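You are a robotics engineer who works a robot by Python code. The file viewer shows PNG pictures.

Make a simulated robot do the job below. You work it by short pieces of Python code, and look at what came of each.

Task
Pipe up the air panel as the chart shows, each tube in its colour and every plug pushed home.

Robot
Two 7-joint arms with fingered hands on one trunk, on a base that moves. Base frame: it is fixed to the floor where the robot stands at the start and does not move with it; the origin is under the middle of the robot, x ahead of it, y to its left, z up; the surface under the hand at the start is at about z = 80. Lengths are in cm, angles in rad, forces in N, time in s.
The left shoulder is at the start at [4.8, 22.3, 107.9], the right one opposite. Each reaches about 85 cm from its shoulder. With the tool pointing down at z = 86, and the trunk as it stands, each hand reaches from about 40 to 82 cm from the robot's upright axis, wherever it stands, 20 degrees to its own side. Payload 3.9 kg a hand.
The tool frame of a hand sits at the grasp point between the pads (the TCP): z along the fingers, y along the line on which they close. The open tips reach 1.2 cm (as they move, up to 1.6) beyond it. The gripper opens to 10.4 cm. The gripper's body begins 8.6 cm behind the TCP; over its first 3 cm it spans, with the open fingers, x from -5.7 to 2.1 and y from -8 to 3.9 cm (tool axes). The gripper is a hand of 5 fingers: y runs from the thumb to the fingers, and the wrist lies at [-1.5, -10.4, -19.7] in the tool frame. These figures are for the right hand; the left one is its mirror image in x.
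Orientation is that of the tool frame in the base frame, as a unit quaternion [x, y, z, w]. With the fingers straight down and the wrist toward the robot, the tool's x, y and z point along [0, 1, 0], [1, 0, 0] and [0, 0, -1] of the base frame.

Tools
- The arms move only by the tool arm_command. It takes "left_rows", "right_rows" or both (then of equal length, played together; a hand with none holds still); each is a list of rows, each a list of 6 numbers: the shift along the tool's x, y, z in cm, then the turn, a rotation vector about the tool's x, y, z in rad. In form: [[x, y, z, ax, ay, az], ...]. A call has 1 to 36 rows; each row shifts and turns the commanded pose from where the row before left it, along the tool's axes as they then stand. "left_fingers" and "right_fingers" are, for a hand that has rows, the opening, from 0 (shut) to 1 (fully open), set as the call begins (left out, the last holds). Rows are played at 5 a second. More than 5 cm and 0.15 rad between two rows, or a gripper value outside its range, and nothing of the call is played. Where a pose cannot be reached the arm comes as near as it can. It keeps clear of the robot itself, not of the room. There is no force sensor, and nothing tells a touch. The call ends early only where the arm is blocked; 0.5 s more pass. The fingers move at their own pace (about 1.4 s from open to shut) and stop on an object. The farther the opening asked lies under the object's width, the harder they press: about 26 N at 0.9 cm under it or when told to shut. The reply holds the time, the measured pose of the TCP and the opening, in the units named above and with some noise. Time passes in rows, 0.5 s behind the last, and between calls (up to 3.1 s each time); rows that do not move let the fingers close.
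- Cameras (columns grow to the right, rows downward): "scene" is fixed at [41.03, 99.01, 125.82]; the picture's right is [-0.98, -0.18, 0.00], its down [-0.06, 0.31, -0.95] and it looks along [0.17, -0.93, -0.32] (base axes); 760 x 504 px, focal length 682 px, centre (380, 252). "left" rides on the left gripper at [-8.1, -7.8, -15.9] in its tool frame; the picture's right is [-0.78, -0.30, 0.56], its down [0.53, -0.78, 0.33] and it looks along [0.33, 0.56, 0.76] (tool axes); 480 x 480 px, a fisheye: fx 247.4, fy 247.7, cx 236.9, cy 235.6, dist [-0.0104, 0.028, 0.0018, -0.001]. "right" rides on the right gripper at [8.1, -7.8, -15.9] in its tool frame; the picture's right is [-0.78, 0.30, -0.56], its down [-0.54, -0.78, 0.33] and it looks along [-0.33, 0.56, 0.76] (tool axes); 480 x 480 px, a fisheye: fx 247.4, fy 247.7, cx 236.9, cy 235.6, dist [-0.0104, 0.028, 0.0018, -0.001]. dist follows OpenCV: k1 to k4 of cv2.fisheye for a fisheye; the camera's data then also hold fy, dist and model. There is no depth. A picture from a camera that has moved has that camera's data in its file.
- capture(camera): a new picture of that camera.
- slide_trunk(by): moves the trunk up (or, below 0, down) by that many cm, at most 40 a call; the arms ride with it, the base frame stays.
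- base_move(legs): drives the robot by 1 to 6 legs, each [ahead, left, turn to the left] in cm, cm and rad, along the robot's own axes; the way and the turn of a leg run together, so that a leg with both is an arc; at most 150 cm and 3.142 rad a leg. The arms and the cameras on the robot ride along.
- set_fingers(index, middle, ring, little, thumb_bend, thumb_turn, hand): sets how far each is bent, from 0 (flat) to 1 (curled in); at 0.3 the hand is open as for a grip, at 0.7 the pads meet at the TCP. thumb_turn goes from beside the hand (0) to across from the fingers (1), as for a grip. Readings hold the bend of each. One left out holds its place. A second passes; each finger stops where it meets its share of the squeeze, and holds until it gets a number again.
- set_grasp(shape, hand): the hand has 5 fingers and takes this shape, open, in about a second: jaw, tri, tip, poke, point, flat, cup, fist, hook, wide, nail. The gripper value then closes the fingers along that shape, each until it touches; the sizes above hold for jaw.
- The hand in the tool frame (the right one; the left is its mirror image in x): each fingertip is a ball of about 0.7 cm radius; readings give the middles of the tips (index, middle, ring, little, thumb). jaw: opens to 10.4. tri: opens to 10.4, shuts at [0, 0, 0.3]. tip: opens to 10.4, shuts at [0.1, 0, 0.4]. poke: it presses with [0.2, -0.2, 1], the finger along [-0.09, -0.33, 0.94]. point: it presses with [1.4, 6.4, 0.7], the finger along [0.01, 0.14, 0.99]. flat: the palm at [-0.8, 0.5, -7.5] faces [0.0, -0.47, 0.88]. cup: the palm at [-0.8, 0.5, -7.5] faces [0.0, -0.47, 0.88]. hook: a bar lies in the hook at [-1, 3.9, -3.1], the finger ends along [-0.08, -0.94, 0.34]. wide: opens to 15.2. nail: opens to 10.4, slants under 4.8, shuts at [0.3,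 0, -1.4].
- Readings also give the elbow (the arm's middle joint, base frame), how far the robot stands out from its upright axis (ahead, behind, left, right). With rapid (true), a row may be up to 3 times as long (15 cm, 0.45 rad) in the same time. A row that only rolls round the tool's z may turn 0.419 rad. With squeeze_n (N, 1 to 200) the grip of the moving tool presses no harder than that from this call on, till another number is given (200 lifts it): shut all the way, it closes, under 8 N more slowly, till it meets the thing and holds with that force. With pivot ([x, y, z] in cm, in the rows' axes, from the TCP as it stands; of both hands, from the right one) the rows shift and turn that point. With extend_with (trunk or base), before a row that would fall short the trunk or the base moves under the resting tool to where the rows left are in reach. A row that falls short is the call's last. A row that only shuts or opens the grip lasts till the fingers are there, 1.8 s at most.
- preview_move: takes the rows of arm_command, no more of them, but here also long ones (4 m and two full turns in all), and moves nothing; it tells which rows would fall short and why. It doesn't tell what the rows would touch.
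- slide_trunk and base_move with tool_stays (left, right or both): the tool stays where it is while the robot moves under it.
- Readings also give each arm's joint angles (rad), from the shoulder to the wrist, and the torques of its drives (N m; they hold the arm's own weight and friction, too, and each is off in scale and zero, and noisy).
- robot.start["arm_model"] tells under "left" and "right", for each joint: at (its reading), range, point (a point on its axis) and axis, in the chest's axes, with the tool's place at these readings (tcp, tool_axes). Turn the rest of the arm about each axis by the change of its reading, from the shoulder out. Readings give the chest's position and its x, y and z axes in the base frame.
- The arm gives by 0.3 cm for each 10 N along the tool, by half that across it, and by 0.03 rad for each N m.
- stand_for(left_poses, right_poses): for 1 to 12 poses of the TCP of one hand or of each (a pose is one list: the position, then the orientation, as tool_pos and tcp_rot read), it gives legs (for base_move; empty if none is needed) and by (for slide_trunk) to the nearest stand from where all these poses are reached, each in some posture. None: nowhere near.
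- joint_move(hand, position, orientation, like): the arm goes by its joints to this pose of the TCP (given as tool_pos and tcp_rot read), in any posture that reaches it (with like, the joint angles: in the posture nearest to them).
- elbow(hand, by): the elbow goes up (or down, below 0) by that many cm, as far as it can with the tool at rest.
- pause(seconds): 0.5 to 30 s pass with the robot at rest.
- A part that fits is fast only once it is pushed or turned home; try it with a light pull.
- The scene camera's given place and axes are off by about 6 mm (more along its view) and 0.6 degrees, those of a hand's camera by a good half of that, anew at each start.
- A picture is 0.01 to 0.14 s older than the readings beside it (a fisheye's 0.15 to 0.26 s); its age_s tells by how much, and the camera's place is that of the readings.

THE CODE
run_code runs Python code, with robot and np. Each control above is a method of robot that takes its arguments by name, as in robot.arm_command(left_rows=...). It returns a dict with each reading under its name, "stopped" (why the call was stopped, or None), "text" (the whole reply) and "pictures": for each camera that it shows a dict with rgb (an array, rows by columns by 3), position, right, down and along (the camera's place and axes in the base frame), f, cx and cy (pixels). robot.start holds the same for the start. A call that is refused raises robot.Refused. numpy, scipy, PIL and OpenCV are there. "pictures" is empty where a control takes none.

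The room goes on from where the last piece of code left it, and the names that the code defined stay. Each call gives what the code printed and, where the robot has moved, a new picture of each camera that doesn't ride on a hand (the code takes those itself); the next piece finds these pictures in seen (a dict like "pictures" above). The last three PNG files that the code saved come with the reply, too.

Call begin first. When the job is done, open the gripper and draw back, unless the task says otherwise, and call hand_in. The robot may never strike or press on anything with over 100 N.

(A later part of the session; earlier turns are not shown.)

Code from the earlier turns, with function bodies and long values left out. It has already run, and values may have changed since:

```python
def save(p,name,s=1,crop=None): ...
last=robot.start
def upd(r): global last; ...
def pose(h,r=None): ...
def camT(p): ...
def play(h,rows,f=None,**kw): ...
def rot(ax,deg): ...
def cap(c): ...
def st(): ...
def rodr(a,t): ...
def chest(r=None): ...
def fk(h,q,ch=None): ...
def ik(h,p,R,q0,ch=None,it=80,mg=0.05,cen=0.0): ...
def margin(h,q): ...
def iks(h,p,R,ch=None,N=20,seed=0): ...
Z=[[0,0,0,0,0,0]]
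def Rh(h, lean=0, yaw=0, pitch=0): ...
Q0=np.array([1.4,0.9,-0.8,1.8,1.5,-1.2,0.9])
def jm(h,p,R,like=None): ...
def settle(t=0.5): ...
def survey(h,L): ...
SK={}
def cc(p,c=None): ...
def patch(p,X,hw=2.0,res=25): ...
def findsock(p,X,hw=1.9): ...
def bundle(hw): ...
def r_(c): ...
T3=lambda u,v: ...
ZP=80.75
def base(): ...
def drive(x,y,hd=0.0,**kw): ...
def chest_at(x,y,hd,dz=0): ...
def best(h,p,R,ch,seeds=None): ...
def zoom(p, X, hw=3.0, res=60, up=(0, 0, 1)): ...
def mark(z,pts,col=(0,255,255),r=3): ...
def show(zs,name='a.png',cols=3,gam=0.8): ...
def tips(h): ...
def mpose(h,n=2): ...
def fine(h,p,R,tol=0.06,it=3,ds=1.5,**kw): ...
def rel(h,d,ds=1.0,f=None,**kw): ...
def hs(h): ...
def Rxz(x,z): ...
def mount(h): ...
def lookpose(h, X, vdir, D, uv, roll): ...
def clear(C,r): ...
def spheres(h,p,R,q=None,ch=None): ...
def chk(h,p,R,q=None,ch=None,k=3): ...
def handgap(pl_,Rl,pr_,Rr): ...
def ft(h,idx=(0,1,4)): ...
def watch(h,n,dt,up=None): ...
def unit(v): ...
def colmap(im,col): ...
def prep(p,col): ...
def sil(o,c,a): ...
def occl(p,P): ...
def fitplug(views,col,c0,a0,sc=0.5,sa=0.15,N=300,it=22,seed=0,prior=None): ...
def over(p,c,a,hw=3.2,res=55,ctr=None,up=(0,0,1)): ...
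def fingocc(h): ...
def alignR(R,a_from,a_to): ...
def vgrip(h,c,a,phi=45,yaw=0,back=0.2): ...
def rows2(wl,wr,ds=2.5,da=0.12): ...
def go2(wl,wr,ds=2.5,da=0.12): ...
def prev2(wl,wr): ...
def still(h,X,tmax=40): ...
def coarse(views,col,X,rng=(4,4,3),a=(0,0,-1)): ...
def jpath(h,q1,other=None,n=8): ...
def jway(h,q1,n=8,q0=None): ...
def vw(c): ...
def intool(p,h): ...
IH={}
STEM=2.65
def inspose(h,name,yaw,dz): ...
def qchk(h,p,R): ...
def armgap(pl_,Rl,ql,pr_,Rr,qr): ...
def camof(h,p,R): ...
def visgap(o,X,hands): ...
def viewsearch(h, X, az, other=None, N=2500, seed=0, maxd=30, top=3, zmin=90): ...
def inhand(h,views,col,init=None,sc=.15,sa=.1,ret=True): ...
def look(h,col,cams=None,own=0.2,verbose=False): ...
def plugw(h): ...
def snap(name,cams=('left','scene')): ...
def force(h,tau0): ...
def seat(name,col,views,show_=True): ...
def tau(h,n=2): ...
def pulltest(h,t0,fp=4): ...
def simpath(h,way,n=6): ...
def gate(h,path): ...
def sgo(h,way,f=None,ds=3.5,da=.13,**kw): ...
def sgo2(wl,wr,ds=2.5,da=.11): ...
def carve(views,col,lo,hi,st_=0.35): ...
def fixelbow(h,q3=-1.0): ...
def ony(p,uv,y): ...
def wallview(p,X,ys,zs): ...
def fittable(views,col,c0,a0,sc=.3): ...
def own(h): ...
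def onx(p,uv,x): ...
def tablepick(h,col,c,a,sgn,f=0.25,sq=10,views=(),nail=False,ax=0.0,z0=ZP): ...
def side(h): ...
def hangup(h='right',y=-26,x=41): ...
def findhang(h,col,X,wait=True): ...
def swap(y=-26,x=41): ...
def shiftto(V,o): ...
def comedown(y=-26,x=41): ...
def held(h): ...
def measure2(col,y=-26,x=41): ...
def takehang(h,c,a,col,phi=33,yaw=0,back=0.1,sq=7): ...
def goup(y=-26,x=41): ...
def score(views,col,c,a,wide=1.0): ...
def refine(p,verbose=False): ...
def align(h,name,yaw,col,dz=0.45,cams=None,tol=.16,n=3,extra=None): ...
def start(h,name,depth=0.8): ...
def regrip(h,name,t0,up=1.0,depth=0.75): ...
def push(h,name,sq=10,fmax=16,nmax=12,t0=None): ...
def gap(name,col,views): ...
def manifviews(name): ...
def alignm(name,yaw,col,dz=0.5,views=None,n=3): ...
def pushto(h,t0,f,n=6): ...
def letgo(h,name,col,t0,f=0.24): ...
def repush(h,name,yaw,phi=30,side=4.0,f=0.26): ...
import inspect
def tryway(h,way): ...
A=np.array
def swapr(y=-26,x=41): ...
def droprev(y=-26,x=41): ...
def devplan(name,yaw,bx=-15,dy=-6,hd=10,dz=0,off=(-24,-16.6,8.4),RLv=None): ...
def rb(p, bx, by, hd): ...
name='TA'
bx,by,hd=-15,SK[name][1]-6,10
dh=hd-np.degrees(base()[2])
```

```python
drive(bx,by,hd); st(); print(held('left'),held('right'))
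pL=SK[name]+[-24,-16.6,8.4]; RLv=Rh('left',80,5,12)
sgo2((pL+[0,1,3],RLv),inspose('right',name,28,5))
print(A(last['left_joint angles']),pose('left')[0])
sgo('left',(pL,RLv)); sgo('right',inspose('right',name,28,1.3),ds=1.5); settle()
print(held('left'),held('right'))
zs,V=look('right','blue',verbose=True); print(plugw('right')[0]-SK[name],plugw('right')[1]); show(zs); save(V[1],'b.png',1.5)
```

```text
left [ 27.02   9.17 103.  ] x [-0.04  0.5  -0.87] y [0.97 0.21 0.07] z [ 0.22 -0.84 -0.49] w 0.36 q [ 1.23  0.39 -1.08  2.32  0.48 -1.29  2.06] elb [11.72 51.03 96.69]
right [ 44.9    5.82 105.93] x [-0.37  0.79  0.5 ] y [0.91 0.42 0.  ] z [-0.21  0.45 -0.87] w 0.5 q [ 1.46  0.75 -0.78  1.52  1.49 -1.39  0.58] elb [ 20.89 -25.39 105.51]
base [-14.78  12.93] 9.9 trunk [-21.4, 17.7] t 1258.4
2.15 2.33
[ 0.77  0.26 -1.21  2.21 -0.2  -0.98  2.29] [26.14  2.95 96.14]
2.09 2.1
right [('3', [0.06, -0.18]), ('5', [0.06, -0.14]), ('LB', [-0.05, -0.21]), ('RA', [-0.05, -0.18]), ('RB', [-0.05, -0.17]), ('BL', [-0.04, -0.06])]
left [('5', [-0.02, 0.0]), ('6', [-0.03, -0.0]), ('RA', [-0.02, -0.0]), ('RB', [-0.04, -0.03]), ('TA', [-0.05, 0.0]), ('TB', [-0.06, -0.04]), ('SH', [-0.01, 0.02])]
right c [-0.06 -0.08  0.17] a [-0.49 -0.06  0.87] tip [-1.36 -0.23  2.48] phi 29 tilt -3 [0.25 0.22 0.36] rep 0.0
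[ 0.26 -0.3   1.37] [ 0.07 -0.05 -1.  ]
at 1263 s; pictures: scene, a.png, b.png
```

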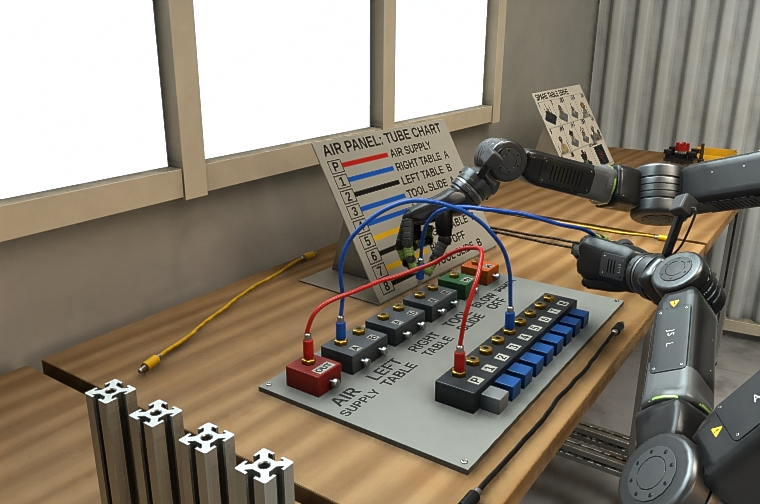

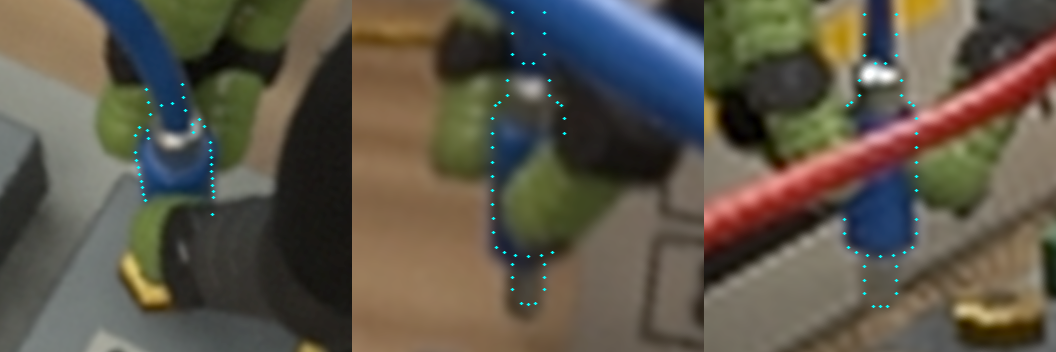

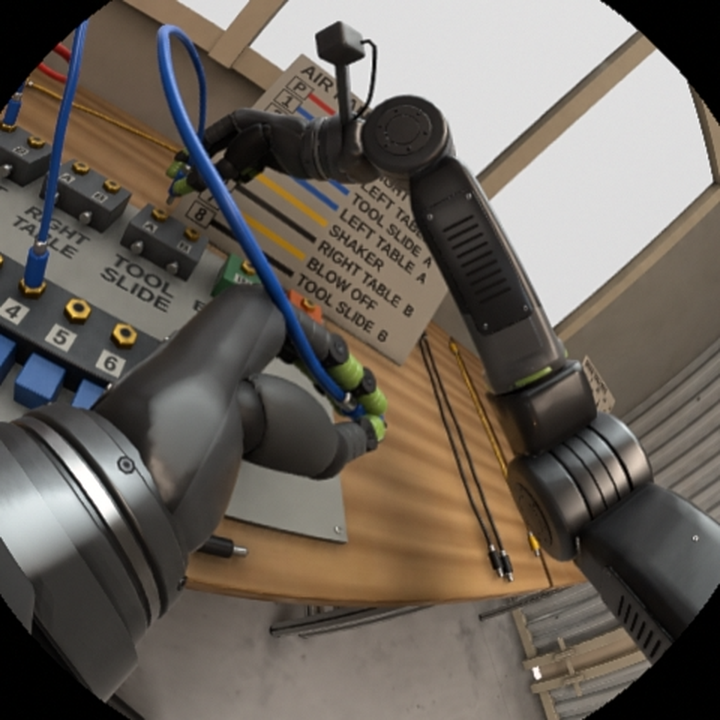

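```python
c,a=IH['right']; IH['right']=(c+0.2*a,a)
zs=align('right','TA',28,'blue',dz=0.55); show(zs); print(ft('right'),ft('left'))
```

```text
right c [ 0.02 -0.12  0.25] a [-0.47 -0.06  0.88] tip [-1.23 -0.29  2.58] phi 28 tilt -4 [0.29 0.25 0.49] rep 0.0
  off [-0.08  0.09  0.84] axis [-0.01  0.01 -1.  ]
[ 0.84  0.82  0.34 -0.88  0.78  0.37 -0.01 -1.31  0.29] [-0.79  0.32  0.27  0.94  1.22  0.35 -0.09 -0.87  0.25]
at 1267 s; pictures: scene, a.png
```

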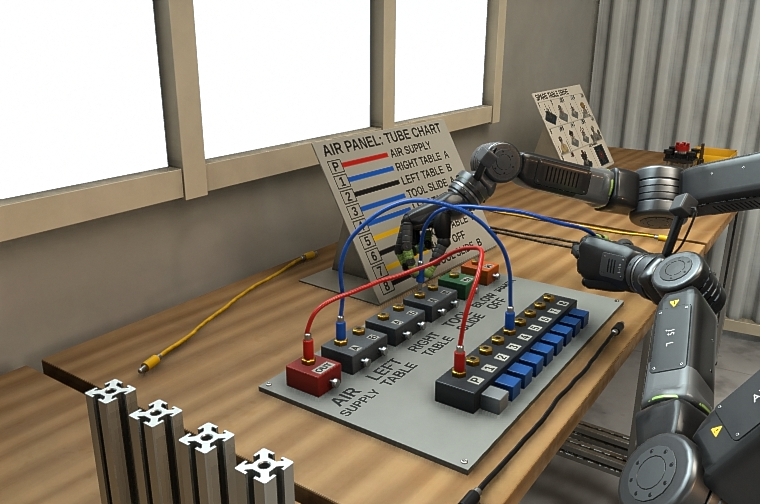

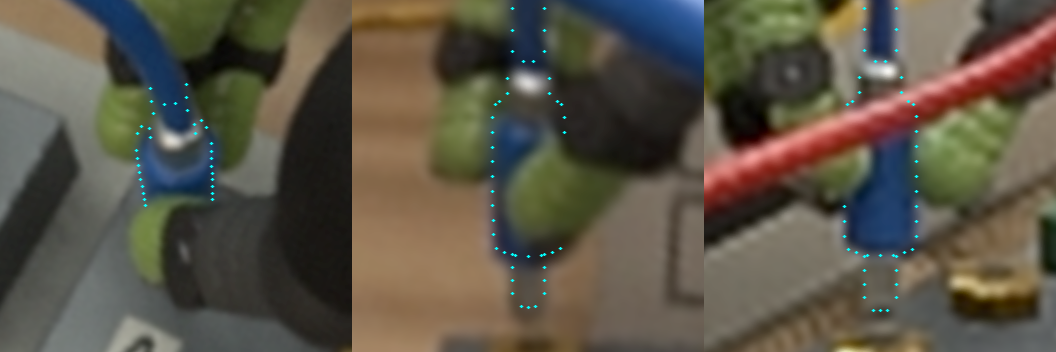

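```python
t0=start('right','TA',0.7)
V=[vw('left'),vw('scene')]; show([zoom(p,SK['TA']+[0,0,1.5],3.2,55) for p in V])
```

```text
0 tip [ 0.04 -0.2   0.26] F [-1.1 -0.9  0.4] [ 0.84  0.82  0.34 -0.88  0.78  0.37 -0.01 -1.31  0.29]
1 tip [-0.   -0.08  0.04] F [ 0.  -0.  -0.3] [ 0.84  0.82  0.34 -0.88  0.78  0.37 -0.01 -1.31  0.29]
2 tip [ 0.04 -0.07 -0.23] F [0.1 0.  1.8] [ 0.9   0.78  0.36 -0.88  0.78  0.37  0.14 -1.37  0.21]
3 tip [ 0.08 -0.01 -0.27] F [-0.6 -1.1  4.3] [ 0.9   0.78  0.36 -0.88  0.78  0.37  0.   -1.33  0.32]
4 tip [-0.04 -0.05 -0.77] F [0.7 1.1 5. ] [ 0.9   0.78  0.36 -0.88  0.78  0.37  0.   -1.33  0.32]
at 1275 s; pictures: scene, a.png
```

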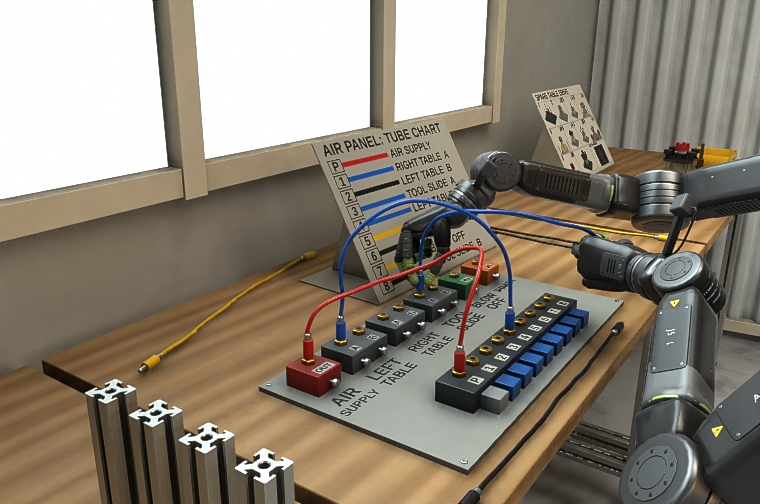

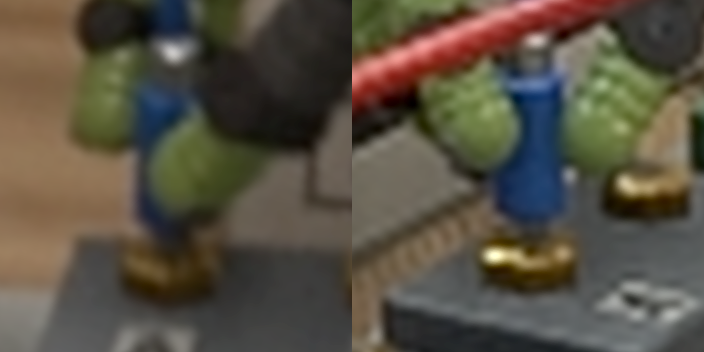

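```python
t0=push('right','TA',t0=t0)
V=[refine(vw('left')),vw('scene')]; show(gap('TA','blue',V))
```

```text
cmd -0.35 tip [-0.1  -0.04 -0.8 ] F [-0.6 -0.3  7. ] [ 0.8   0.8  -1.33]
 cmd -0.70 tip [ 0.03  0.07 -0.89] F [0.2 0.5 9.8] [ 0.8  0.8 -1.3]
 cmd -1.05 tip [-0.16  0.09 -0.94] F [-0.2 -0.1 12.5] [ 0.8  0.8 -1.3]
 cmd -1.25 tip [-0.12  0.02 -1.41] F [-1.4 -0.7 10.2] [ 0.8  0.8 -1.3]
 cmd -1.60 tip [-0.13  0.05 -1.46] F [-0.5  0.5 13.7] [ 0.69  0.8  -1.3 ]
TA gap 0.24 score 0.36
at 1282 s; pictures: scene, a.png
```

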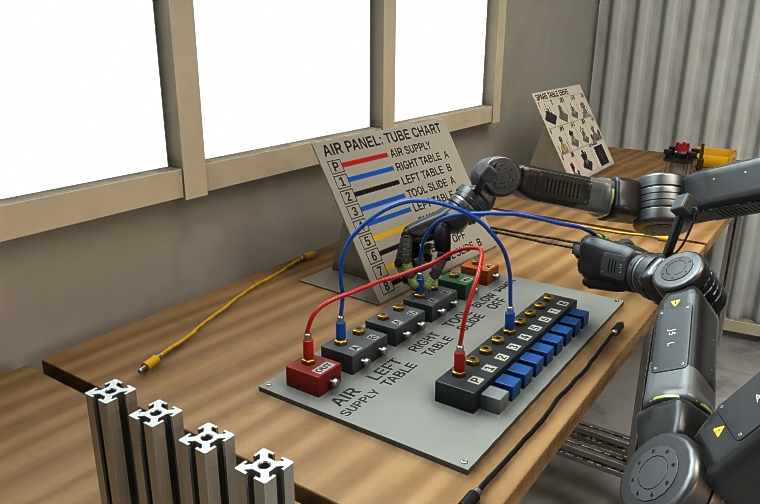

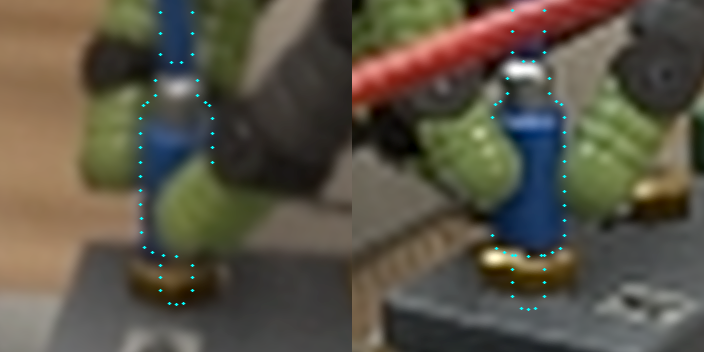

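```python
d=letgo('right','TA','blue',t0)
rel('right',d*4+[-1,0,3],2); print(held('left'))
sgo('right',(A([41,-4,101.]),Rh('right',45,25,5)),ds=2.5)
def manplan(name,yaw,bx=-21,dy=0,hd=0,views=None):
    ch=chest_at(bx,SK[name][1]+dy,hd); pl_,Rl=inspose('left',name,yaw,0.4); ql,n=ik('left',pl_,Rl,Q0,ch=ch,cen=.5)
    print('L',pl_,ql,round(n,3),chk('left',pl_,Rl,ql,ch))
    for pr_,Rr in views or manifviews(name):
        qr,n=ik('right',pr_,Rr,Q0,ch=ch,cen=.5); cm=camof('right',pr_,Rr); d=cm['position']-SK[name]
        print('  R',pr_,qr,round(n,3),chk('right',pr_,Rr,qr,ch,k=2),handgap(pl_,Rl,pr_,Rr),'az %.0f D %.0f'%(np.degrees(np.arctan2(d[1],d[0])),np.linalg.norm(d)),'vis %.1f'%visgap(cm['position'],SK[name]+[0,0,1],[('left',pl_,Rl)]))
for yw in (20,30,40): manplan('3',yw)
st()
```

```text
home [-0.5  0.5 13.7] [-0.13  0.05 -1.46]
pull [-0.5 -0.2 -4.8] rose 0.32
again [-0.3 -0.2 11.4] 0.09
2.09
L [32.28 26.49 88.09] [ 1.13  0.45 -1.06  1.92  0.57 -1.45  1.75] 0.0 [(3.3, 'manif', 'iDIP'), (6.0, 'sol', 'tIP'), (7.1, 'plate', 'iDIP')]
  R [20.35 12.64 90.59] [ 0.55  0.64 -0.27  1.62  2.05 -1.42  0.17] 0.0 [(2.7, 'manif', 'lMCP'), (3.5, 'sol', 'lPIP')] (12.8, 'tIP', 'iDIP') az -108 D 35 vis 1.3
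  R [13.35 30.64 89.09] [ 0.42  0.69 -0.81  2.23  1.04 -0.44  1.12] 0.0 [(5.0, 'table', 'lPIP'), (7.2, 'plate', 'lPIP')] (7.6, 'flange', 'iPIP') az -154 D 30 vis 0.7
L [32.24 26.47 88.09] [ 1.08  0.37 -1.03  1.93  0.43 -1.62  1.88] 0.0 [(3.3, 'manif', 'iDIP'), (5.9, 'sol', 'lPIP'), (7.1, 'plate', 'iDIP')]
  R [20.35 12.64 90.59] [ 0.55  0.64 -0.27  1.62  2.05 -1.42  0.17] 0.0 [(2.7, 'manif', 'lMCP'), (3.5, 'sol', 'lPIP')] (12.3, 'tIP', 'iDIP') az -108 D 35 vis 1.2
  R [13.35 30.64 89.09] [ 0.42  0.69 -0.81  2.23  1.04 -0.44  1.12] 0.0 [(5.0, 'table', 'lPIP'), (7.2, 'plate', 'lPIP')] (6.5, 'flange', 'iP') az -154 D 30 vis 0.7
L [32.2  26.45 88.09] [ 1.01  0.26 -0.97  1.92  0.26 -1.79  1.94] 0.0 [(3.3, 'manif', 'iDIP'), (5.6, 'sol', 'lPIP'), (7.1, 'plate', 'iDIP')]
  R [20.35 12.64 90.59] [ 0.55  0.64 -0.27  1.62  2.05 -1.42  0.17] 0.0 [(2.7, 'manif', 'lMCP'), (3.5, 'sol', 'lPIP')] (11.8, 'tMCP', 'iDIP') az -108 D 35 vis 1.0
  R [13.35 30.64 89.09] [ 0.42  0.69 -0.81  2.23  1.04 -0.44  1.12] 0.0 [(5.0, 'table', 'lPIP'), (7.2, 'plate', 'lPIP')] (5.5, 'flange', 'iP') az -154 D 30 vis 0.7
left [26.23  1.98 92.94] x [-0.02  0.17 -0.98] y [0.96 0.29 0.04] z [ 0.29 -0.94 -0.17] w 0.36 q [ 0.71  0.26 -1.24  2.14 -0.29 -0.89  2.32] elb [ 3.31 44.6  82.96]
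right [ 41.11  -4.05 100.99] x [-0.3   0.64  0.71] y [0.93 0.37 0.06] z [-0.22  0.68 -0.7 ] w 2.74 q [ 1.01  1.1  -0.52  1.68  1.83 -1.13  0.41] elb [ 11.47 -34.41 100.92]
base [-14.78  12.93] 9.9 trunk [-21.4, 17.7] t 1298.1
at 1298 s; pictures: scene
```

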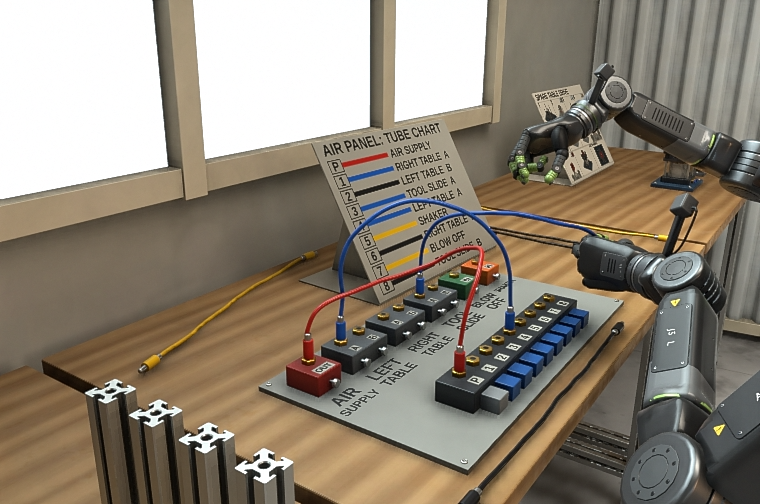

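```python
sgo('left',(A([27,10,100.]),Rh('left',50,15,5)),ds=2.2); print(held('left'))
drive(-21,26.2,0,tool_stays='left'); st()
sgo('right',(A([24,2,98.]),Rh('right',65,35,5)))
sgo('left',[(A([25,20,102.]),Rh('left',40,20,3)),(A([25,27,98.]),Rh('left',35,25))],ds=2); print(held('left'))
VA,VB=manifviews('3'); sgo('right',VA); settle()
pr=vw('right'); save(pr,'a.png',1.5); save(vw('left'),'b.png',1.5)
```

```text
2.0
left [26.84  9.65 99.95] x [-0.17  0.62 -0.76] y [0.95 0.32 0.06] z [ 0.28 -0.71 -0.64] w 0.43 q [ 1.27  0.06 -1.15  1.96  0.29 -1.59  2.07] elb [14.01 48.2  96.89]
right [ 31.15  -0.46 100.97] x [-0.18  0.68  0.71] y [0.98 0.2  0.06] z [-0.1  0.7 -0.7] w 2.74 q [ 1.02  1.11 -0.55  1.68  1.84 -1.11  0.41] elb [ -3.75 -25.19 101.43]
base [-20.84  26.09] -0.6 trunk [-21.5, 17.7] t 1304.8
2.0
at 1311 s; pictures: scene, a.png, b.png
```

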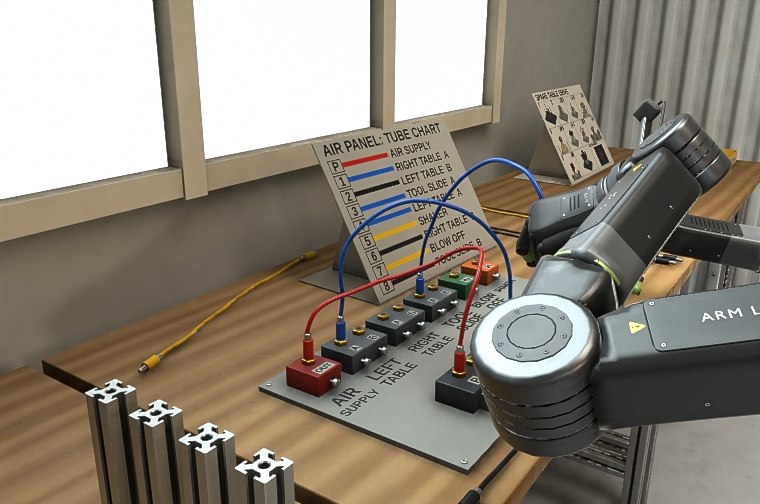

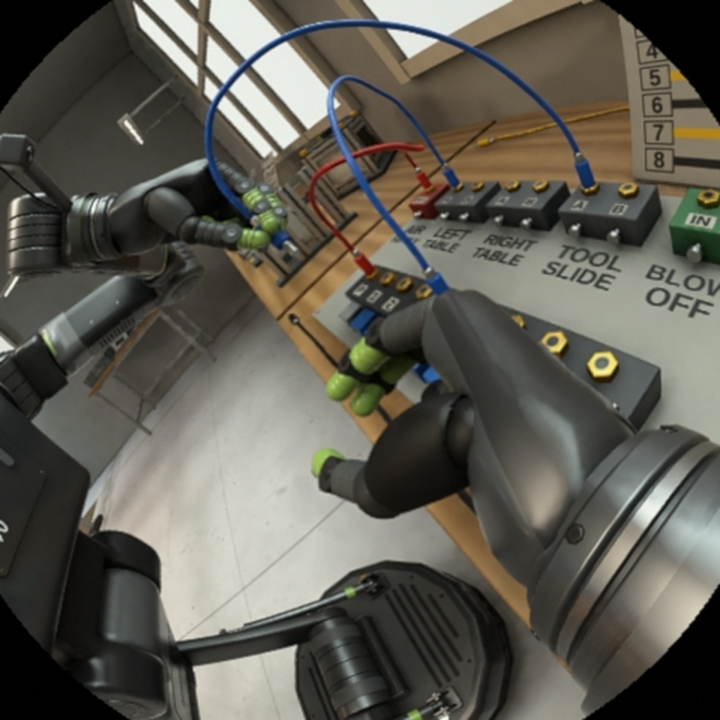

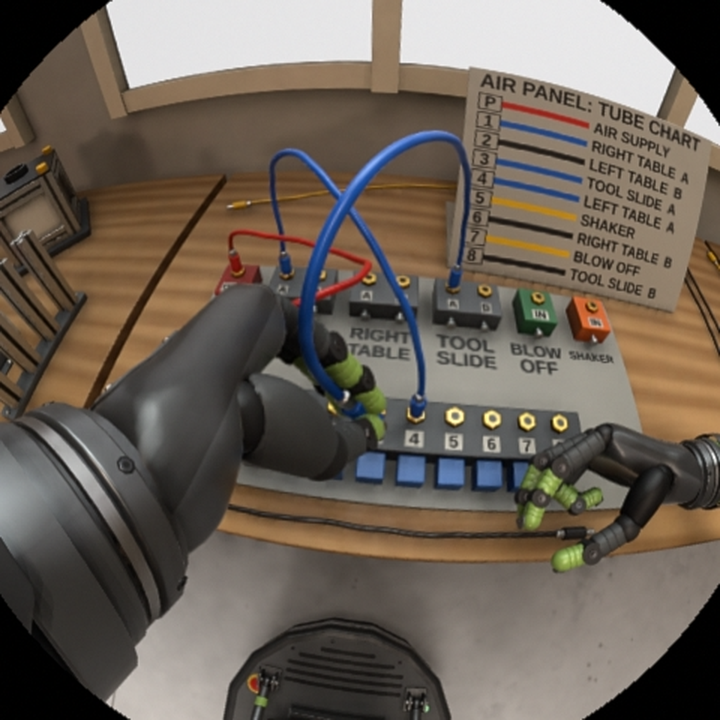

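```python
k=SK['3']; VA=(k+[-15,-12,6],Rh('right',75,38,5)); VB=manifviews('3')[1]
sgo('left',(A([26,27,92.]),Rh('left',33,25)),ds=1.5); sgo('right',VA); settle()
V=[refine(vw('left')),refine(vw('right'))]; V[0]['wt']=.3
sgo('right',(k+[-22,-4,5],Rh('right',78,22,5))); settle(); V+=[refine(vw('right'))]
zs=inhand('left',V,'blue',IH['left'],sc=.2,sa=.15); show(zs); print(ft('left'))
```

```text
left c [-0.1   0.15  0.4 ] a [ 0.14 -0.06  0.99] tip [ 0.29 -0.    3.02] phi 8 tilt -3 [0.13 0.36 0.36] rep 0.0
[-0.83  0.37  0.31  0.94  1.22  0.35 -0.13 -0.78  0.15]
at 1315 s; pictures: scene, a.png
```

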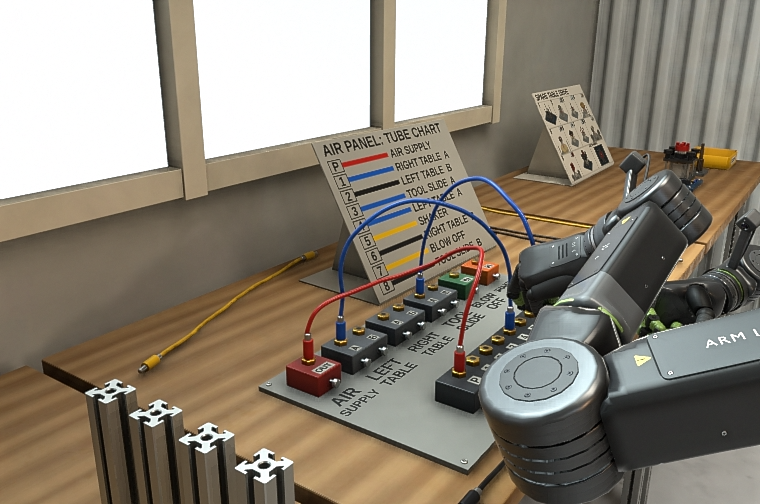

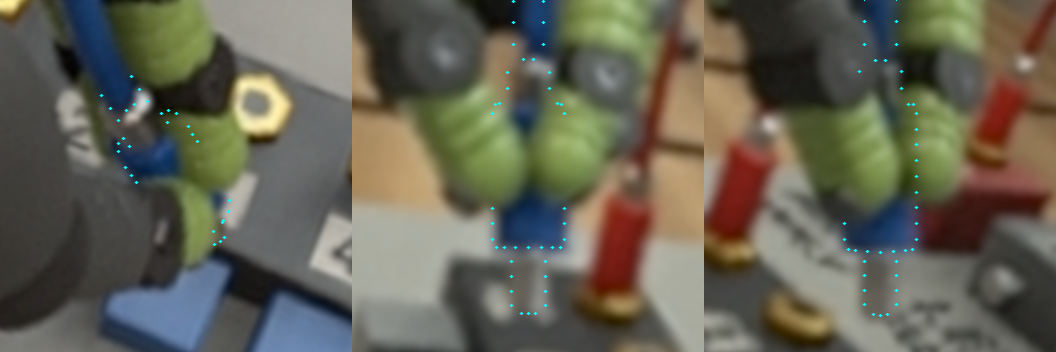

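```python
def circ(h):
    T=np.array(last[h+'_fingertips'])[[0,1,4]]; P=T[:,:2]
    M=2*(P[1:]-P[0]); b=(P[1:]**2).sum(1)-(P[0]**2).sum(); c=np.linalg.solve(M,b)
    return np.r_[c,T[:,2].mean()],np.linalg.norm(P[0]-c)
def inhand(h,views,col,init=None,sc=.15,sa=.1,ret=True):
    s=1 if h=='right' else -1
    for p in views: prep(p,col)
    VV=[intool(p,h) for p in views]
    c0,a0=init or (np.array([0,-.12,.5]),np.array([-.6*s,0.,.8]))
    G,rad=circ(h)
    if not 1.05<rad<1.5: G=np.array([0.1*s,-.1,.4])
    def prior(c,a):
        d=G-c; d=d-a*(d*a).sum(1,keepdims=True); return 0.01*(d*d).sum(1)/.15**2
    rs=[fitplug(VV,col,c0,a0,sc,sa,seed=k,it=16,prior=prior) for k in (0,1)]
    c,a,sc_=max(rs,key=lambda r:r[2].mean()); IH[h]=(c,a)
    print(h,'G',G,'%.2f'%rad,'c',c,'a',a,'tip',c+STEM*a,'phi %.0f tilt %.0f'%(np.degrees(np.arctan2(-s*a[0],a[2])),np.degrees(np.arcsin(a[1]))),sc_,'rep',np.linalg.norm(rs[0][0]+2.6*rs[0][1]-rs[1][0]-2.6*rs[1][1]).round(2))
    return [over(p,c,a,up=-a if p.get('hand')!=h else (0,1,0)) for p in VV]
zs=inhand('left',V,'blue',(A([.35,.2,.4]),A([0.05,-.05,1])),sc=.2,sa=.15); show(zs)
for yw in (10,25): manplan('3',yw,views=(VA,VB))
```

```text
left G [0.31 0.27 0.27] 1.14 c [0.07 0.37 0.41] a [ 0.15 -0.08  0.99] tip [0.46 0.16 3.02] phi 9 tilt -4 [0.23 0.39 0.37] rep 0.0
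L [31.96 26.16 88.02] [ 1.45  0.34 -1.4   1.82  0.65 -1.59  1.6 ] 0.0 [(3.7, 'manif', 'iDIP'), (5.7, 'sol', 'tIP'), (7.5, 'plate', 'iDIP')]
  R [17.35 14.24 90.59] [ 0.35  0.67 -0.17  1.86  1.97 -1.26  0.27] 0.0 [(4.3, 'sol', 'lPIP'), (4.7, 'manif', 'lMCP')] (10.1, 'cam', 'iPIP') az -118 D 35 vis 1.2
  R [13.35 30.64 89.09] [ 0.41  0.7  -0.81  2.24  1.04 -0.44  1.13] 0.0 [(5.0, 'table', 'lPIP'), (7.2, 'plate', 'lPIP')] (6.7, 'flange', 'iMCP') az -154 D 30 vis 0.3
L [31.99 26.06 88.02] [ 1.52  0.25 -1.48  1.75  0.69 -1.75  1.87] 0.0 [(3.7, 'manif', 'iDIP'), (5.7, 'sol', 'tIP'), (7.5, 'plate', 'iDIP')]
  R [17.35 14.24 90.59] [ 0.35  0.67 -0.17  1.86  1.97 -1.26  0.27] 0.0 [(4.3, 'sol', 'lPIP'), (4.7, 'manif', 'lMCP')] (9.4, 'cam', 'iMCP') az -118 D 35 vis 0.8
  R [13.35 30.64 89.09] [ 0.41  0.7  -0.81  2.24  1.04 -0.44  1.13] 0.0 [(5.0, 'table', 'lPIP'), (7.2, 'plate', 'lPIP')] (6.0, 'flange', 'iMCP') az -154 D 30 vis 0.2
at 1315 s; pictures: a.png
```

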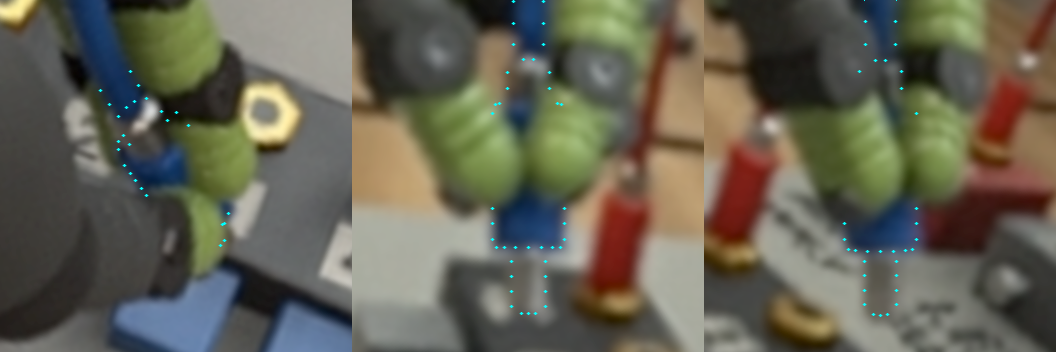

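```python
p,R=inspose('left','3',15,1.2)
sgo('left',(p+[-5,0,1],R),ds=1.5,da=.07); sgo('left',(p,R),ds=1.2); print(held('left'),ft('left'))
zs=alignm('3',15,'blue',dz=0.6,views=(VA,VB)); show(zs); print(ft('left'))
```

```text
2.0 [-0.83  0.37  0.31  0.94  1.22  0.35 -0.13 -0.78  0.15]
left G [0.31 0.27 0.27] 1.14 c [0.05 0.35 0.44] a [ 0.09 -0.15  0.99] tip [ 0.27 -0.04  3.06] phi 5 tilt -9 [0.14 0.28 0.3 ] rep 0.0
  off [-0.17 -0.14  0.58] axis [-0.05 -0.08 -1.  ]
left G [0.31 0.27 0.27] 1.14 c [0.2  0.41 0.33] a [-0.04 -0.3   0.95] tip [ 0.09 -0.38  2.86] phi -3 tilt -17 [0.07 0.23 0.15] rep 0.0
  off [-0.3  -0.26  0.7 ] axis [-0.12 -0.16 -0.98]
off by 0.46 cm 0.006 rad
left G [0.31 0.27 0.27] 1.14 c [0.12 0.4  0.32] a [ 0.08 -0.21  0.97] tip [ 0.33 -0.16  2.9 ] phi 5 tilt -12 [0.17 0.17 0.25] rep 0.0
  off [0.2  0.18 0.63] axis [ 0.05  0.14 -0.99]
Traceback (most recent call last):
  File "code132", line 3, in <module>
    zs=alignm('3',15,'blue',dz=0.6,views=(VA,VB)); show(zs); print(ft('left'))
  File "code100", line 10, in alignm
    else: show(zs); raise RuntimeError('not aligned')
                    ^^^^^^^^^^^^^^^^^^^^^^^^^^^^^^^^^
RuntimeError: not aligned
at 1336 s; pictures: scene, a.png
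```

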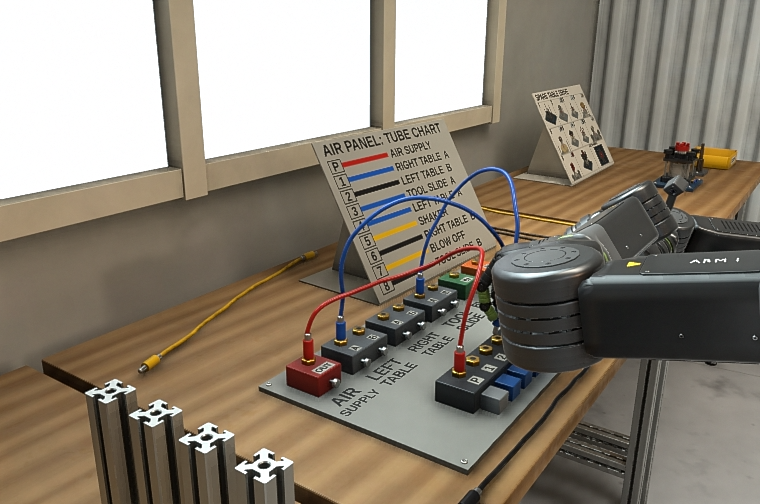

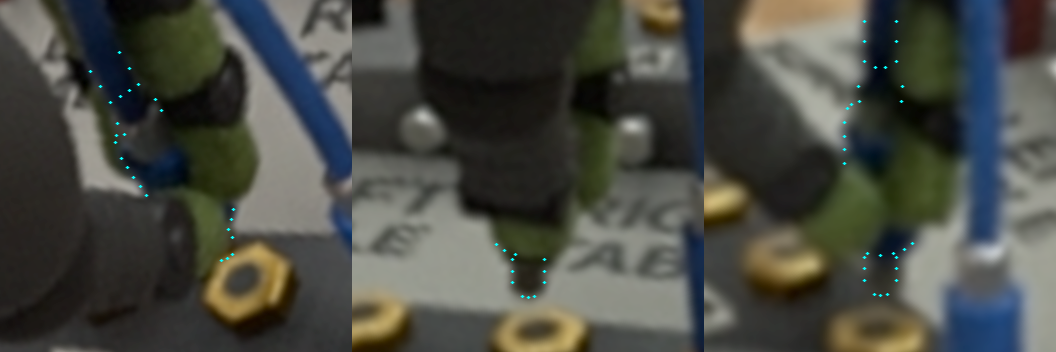

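```python
a=unit([.11,-.11,.99]); IH['left']=(A([.33,-.1,2.97])-STEM*a,a)
w=inspose('left','3',15,0.35); sgo('left',w,ds=1.2,da=.06); fine('left',*w,it=2,tol=.08)
V=[refine(vw('right'))]; sgo('right',VB); settle(); V+=[refine(vw('right')),vw('scene')]
p,R=pose('left'); c,a=IH['left']; cw,aw=p+R@c,R@a
zs=[mark(over(v,cw,aw,hw=2.2,res=80,ctr=SK['3']+[0,0,1]),[SK['3']],(255,0,0),2) for v in V]; show(zs,gam=.6); print(plugw('left')[0]-SK['3'],aw,ft('left'))
```

```text
off by 0.44 cm 0.007 rad
[0.1  0.06 0.41] [ 0. -0. -1.] [-0.83  0.37  0.31  0.94  1.22  0.35 -0.13 -0.78  0.15]
at 1343 s; pictures: scene, a.png
```

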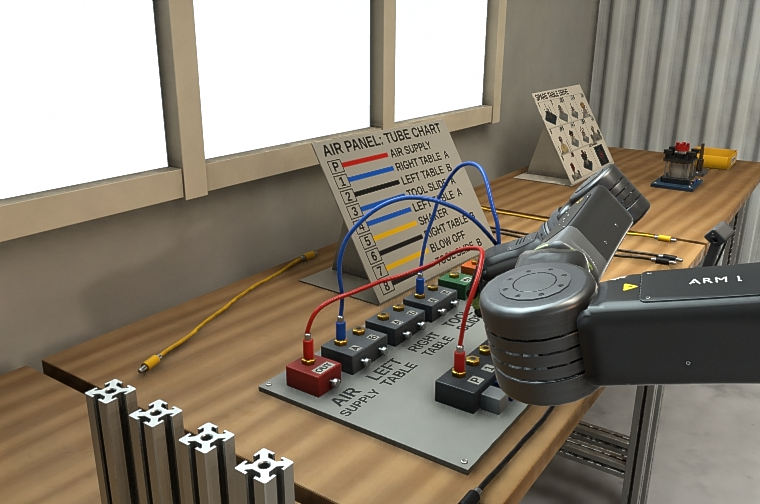

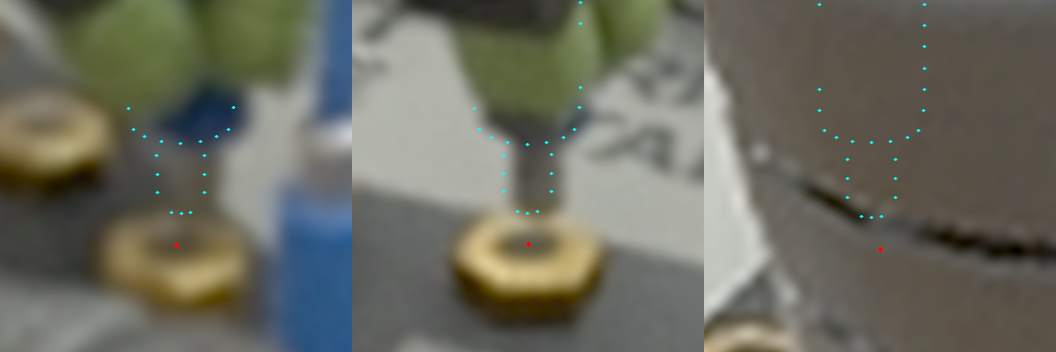

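```python
e=A([.17,-.08,0]); p,R=pose('left'); c,a=IH['left']; t,_=plugw('left'); IH['left']=(c+R.T@(np.r_[(SK['3']+e-t)[:2],0]),a)
rel('left',-e); t0=start('left','3',0.7)
V=[refine(vw('right'))]; show([mark(zoom(v,SK['3']+[0,0,1],2.2,80),[SK['3']],(255,0,0),2) for v in V],gam=.6)
```

```text
0 tip [-0.05 -0.07 -0.09] F [ 0.5 -0.9 -0.1] [-0.83  0.37  0.31  0.94  1.22  0.35 -0.13 -0.78  0.15]
1 tip [-0.   -0.08 -0.33] F [-0.7 -0.3  2.7] [-0.83  0.37  0.31  0.94  1.22  0.35 -0.16 -0.78  0.29]
2 tip [ 0.07 -0.16 -0.5 ] F [0.4 0.9 5. ] [-0.83  0.42  0.31  0.94  1.22  0.35 -0.16 -0.78  0.29]
3 tip [-0.06 -0.07 -0.61] F [ 1.3 -0.6  5.5] [-0.83  0.42  0.31  0.94  1.22  0.35 -0.16 -0.78  0.29]
at 1350 s; pictures: scene, a.png
```

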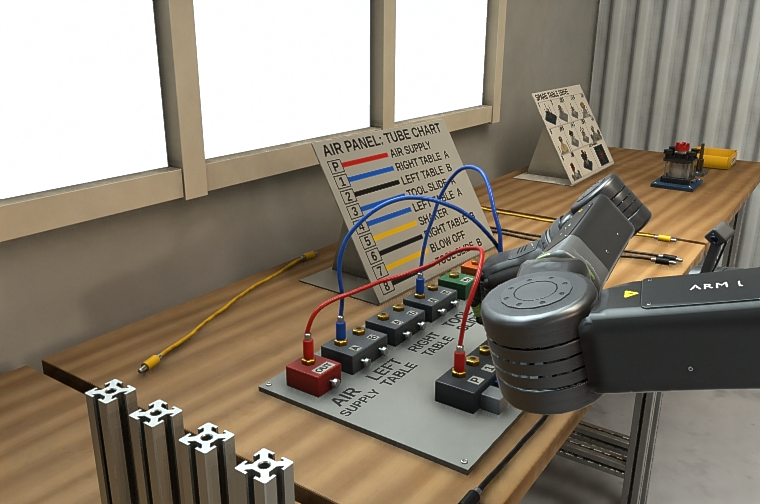

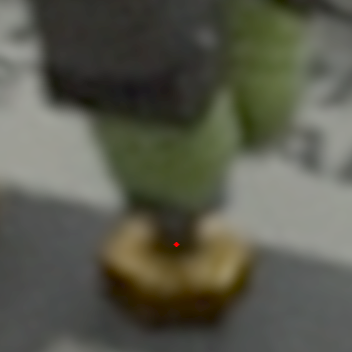

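```python
t0=push('left','3',sq=9,t0=t0); print(ft('left'))
V=[refine(vw('right'))]; sgo('right',VA); settle(); V+=[refine(vw('right'))]; show([mark(zoom(v,SK['3']+[0,0,1],2.2,80),[SK['3']],(255,0,0),2) for v in V],gam=.6)
```

```text
cmd -0.35 tip [-0.14 -0.13 -0.93] F [ 0.3 -0.4  9.9] [ 0.38  1.22 -0.67]
 cmd -0.70 tip [-0.09 -0.15 -1.03] F [ 0.2 -0.1 12.7] [ 0.38  1.22 -0.67]
 cmd -0.90 tip [-0.06 -0.19 -1.48] F [-0.5  0.2 10.7] [ 0.38  1.22 -0.67]
 cmd -1.25 tip [-0.14 -0.14 -1.43] F [ 0.2  0.7 13.5] [ 0.38  1.22 -0.67]
[-0.87  0.38  0.35  0.94  1.22  0.35 -0.19 -0.67  0.17]
at 1358 s; pictures: scene, a.png
```

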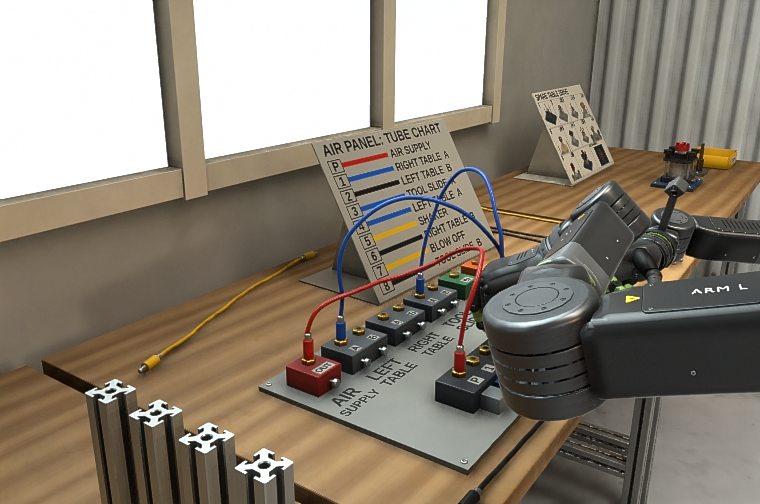

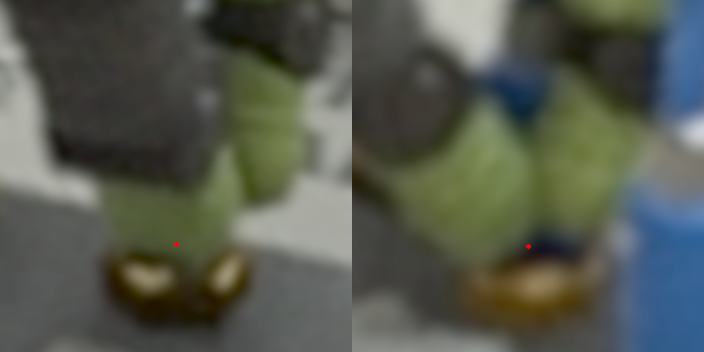

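```python
d=letgo('left','3','blue',t0)
rel('left',d*1.5+[-1,0,0.5],1); rel('left',[-8,0,2],1.5)
sgo('left',(A([18,33,98.]),Rh('left',45,15,5))); settle()
V=[refine(vw('left')),refine(vw('right')),vw('scene')]
zs=gap('3','blue',V[::2])+gap('4','blue',V[2:])+gap('TA','blue',V[2:]); show(zs,cols=4); save(V[0],'b.png',1.5)
```

```text
home [-0.8  1.3 13.6] [-0.15 -0.14 -1.46]
pull [ 1.1 -3.2 -4.5] rose 0.10
again [-1.7  1.6 10.1] -0.02
Traceback (most recent call last):
  File "code136", line 3, in <module>
    sgo('left',(A([18,33,98.]),Rh('left',45,15,5))); settle()
    ~~~^^^^^^^^^^^^^^^^^^^^^^^^^^^^^^^^^^^^^^^^^^^^
  File "code62", line 24, in sgo
    if w[0]<0 or gp[0]<1.5 or 'every' not in tx: raise RuntimeError('not moved: %s %s %s'%(w,gp,tx[:250]))
                                                 ^^^^^^^^^^^^^^^^^^^^^^^^^^^^^^^^^^^^^^^^^^^^^^^^^^^^^^^^^
RuntimeError: not moved: (6.7, 'posts', 'elbow', [20.0, 31.5, 94.2]) (13.8, 'tIP', 'iDIP') left hand would fall short: row 1 (row 1: joint 4 at its end (1 is at the shoulder); short by 3.7 cm and 0.279 rad; the last pose is in reach with the trunk moved by 10.0 cm; with extend_with the robot looks for a place from which the rows are in rea
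at 1370 s; pictures: scene
```

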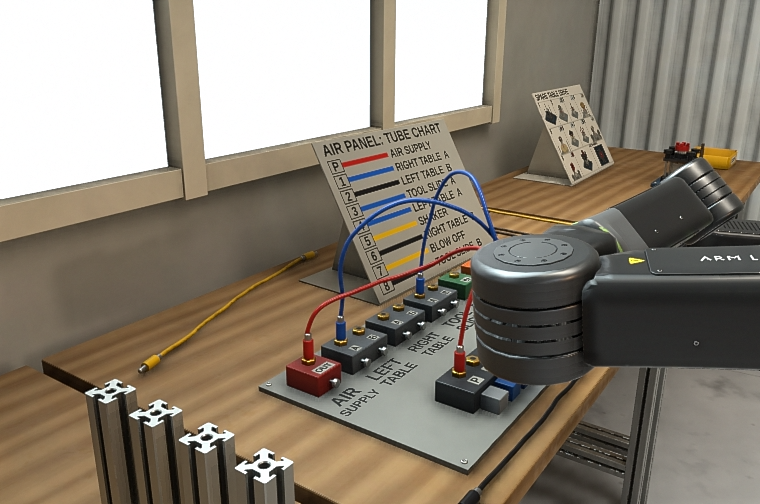

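```python
settle(); v1=refine(vw('right'))
sgo('right',(A([24,-2,103.]),Rh('right',55,25,10)))
sgo('left',(A([24,24,103.]),Rh('left',50,0,10))); settle(); v2=refine(vw('left'))
drive(-21,-15,0); st(); settle(); v3=vw('scene')
zs=gap('3','blue',[v3])+gap('4','blue',[v3])+gap('TA','blue',[v3])+[zoom(v1,SK['3']+[0,-2,1],3.2,55),zoom(v2,SK['3']+[0,-2,1],3.2,55)]; show(zs,cols=3)
```

```text
off by 0.57 cm 0.007 rad
left [ 23.93 -16.34 102.76] x [-0.    0.64 -0.77] y [0.98 0.14 0.12] z [ 0.18 -0.75 -0.63] w 2.65 q [ 1.45  0.69 -1.17  2.33  0.67 -1.23  2.05] elb [  9.64  26.89 103.97]
right [ 24.04 -42.51 103.32] x [-0.24  0.52  0.82] y [0.95 0.29 0.1 ] z [-0.19  0.8  -0.57] w 2.74 q [ 0.78  1.35 -0.41  1.77  2.31 -1.05  0.18] elb [-10.1  -68.83 104.14]
base [-21.02 -14.56] -0.2 trunk [-21.3, 17.8] t 1378.8
3 gap 0.24 score 0.79
4 gap 0.24 score 0.80
TA gap 0.34 score 0.70
at 1379 s; pictures: scene, a.png
```

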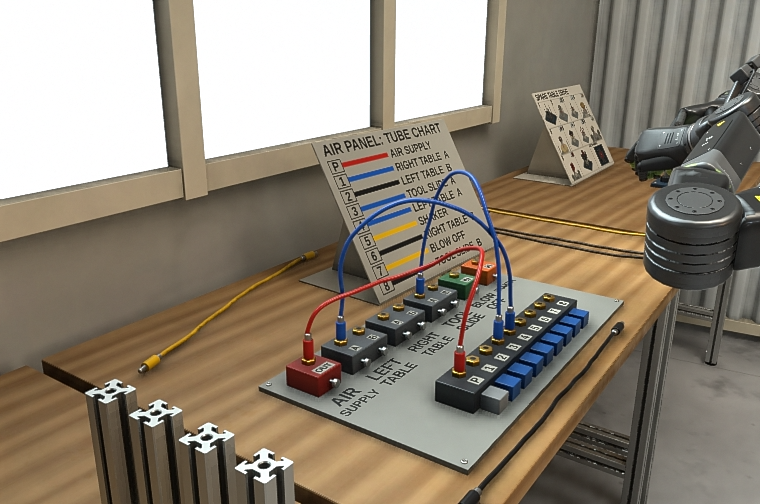

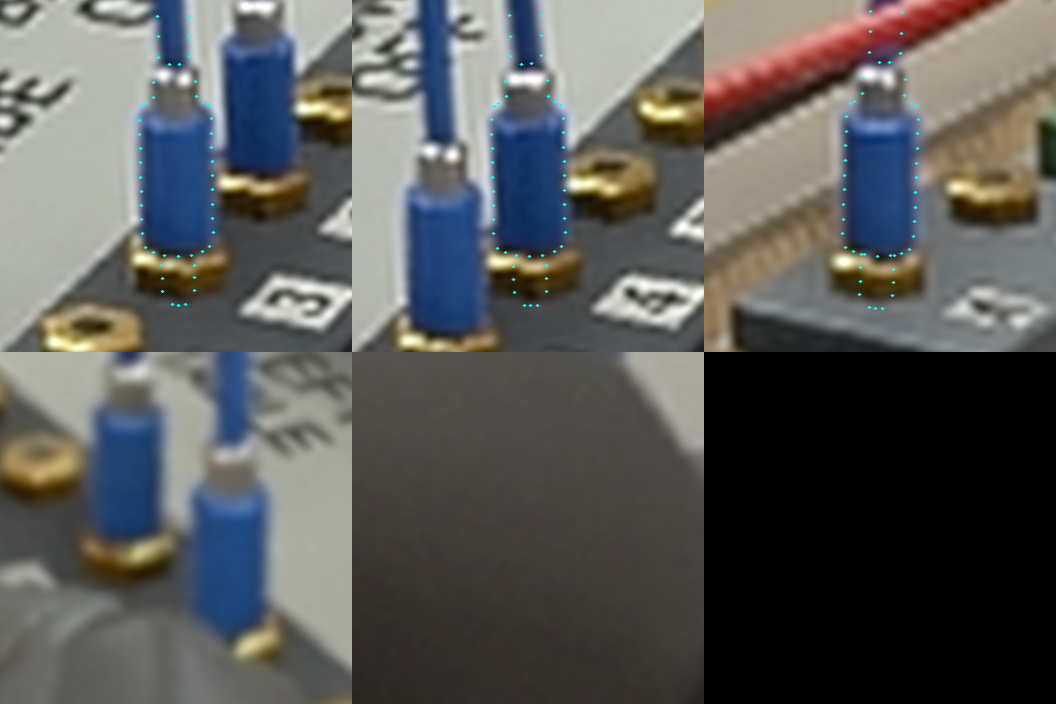

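```python
upd(robot.set_grasp(shape='nail',hand='right')); play('right',Z,0.22)
sgo('left',(A([30,-8,108.]),Rh('left',55,5,12)))
sgo('right',[(A([27,-38,98.]),Rh('right',25,60,0)),(A([25,-34,91.]),Rh('right',0,90,0))]); settle()
vr=vw('right'); vl=vw('left'); print(A(last['right_joint angles']))
zs=[zoom(v,[24.5,-35,80.7],5,35,up=(1,0,0)) for v in (vr,vl)]
for z in list(zs):
    m=colmap(z['rgb'],'black'); zs.append(dict(rgb=(np.dstack([m]*3)*255).astype(np.uint8)))
show(zs,cols=4)
```

```text
[ 1.11  0.82 -0.71  1.75  1.72 -1.58 -0.78]
at 1388 s; pictures: scene, a.png
```

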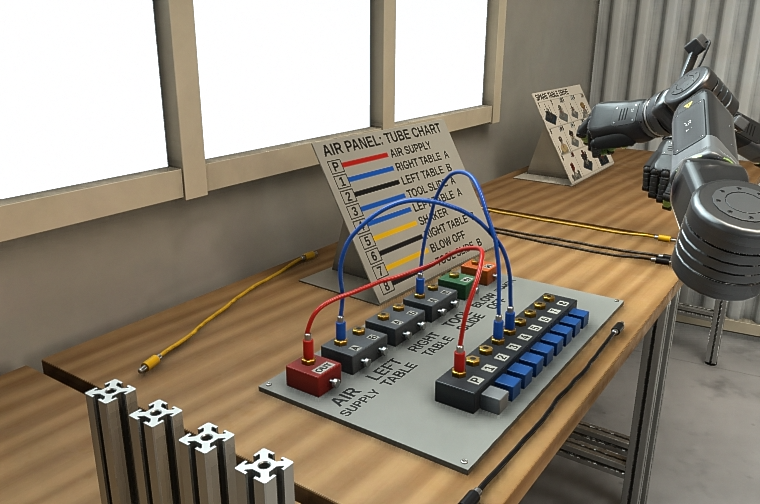

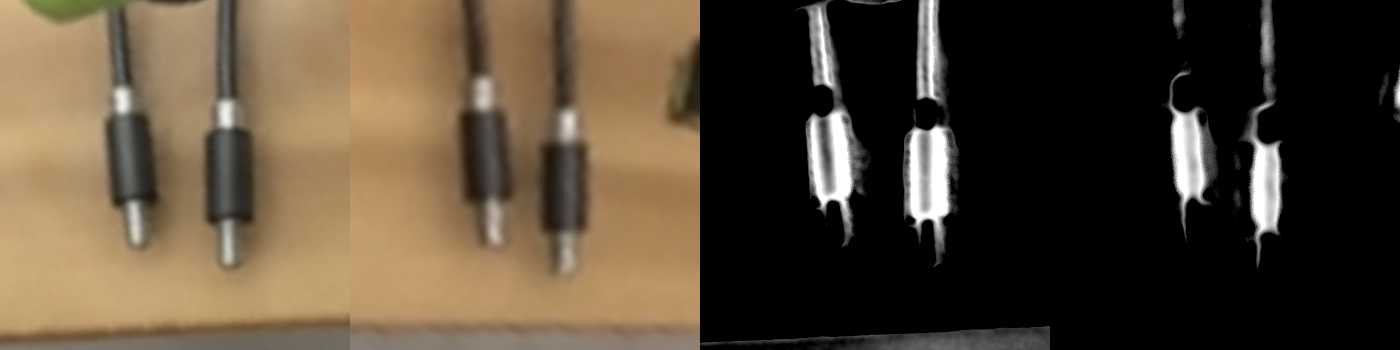

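```python
c,a,sc=fittable([vr,vl],'black',[25,-33.7,ZP],unit([-1,-.1,0])); print(c,a,sc)
zs=tablepick('right','black',c,a,+1,f=0.2,sq=8,views=[vr,vl],nail=True); show(zs)
```

```text
[ 25.07 -33.74  80.77] [-0.99 -0.1  -0.  ] [0.39 0.19]
plug [ 25.11 -33.74  80.76] [-0.99 -0.11 -0.  ] [0.38 0.18 0.38 0.25]
 z 79.83 [ 0.4 -1.3  2.2] [ 0.36  1.79 -1.43 -0.9  -0.38 -4.7   0.28 -1.74 -1.48]
held 0.83 [ 0.28  1.17 -1.25 -0.89 -0.25 -5.52  0.27 -1.27 -1.52]
at 1403 s; pictures: scene, a.png
```

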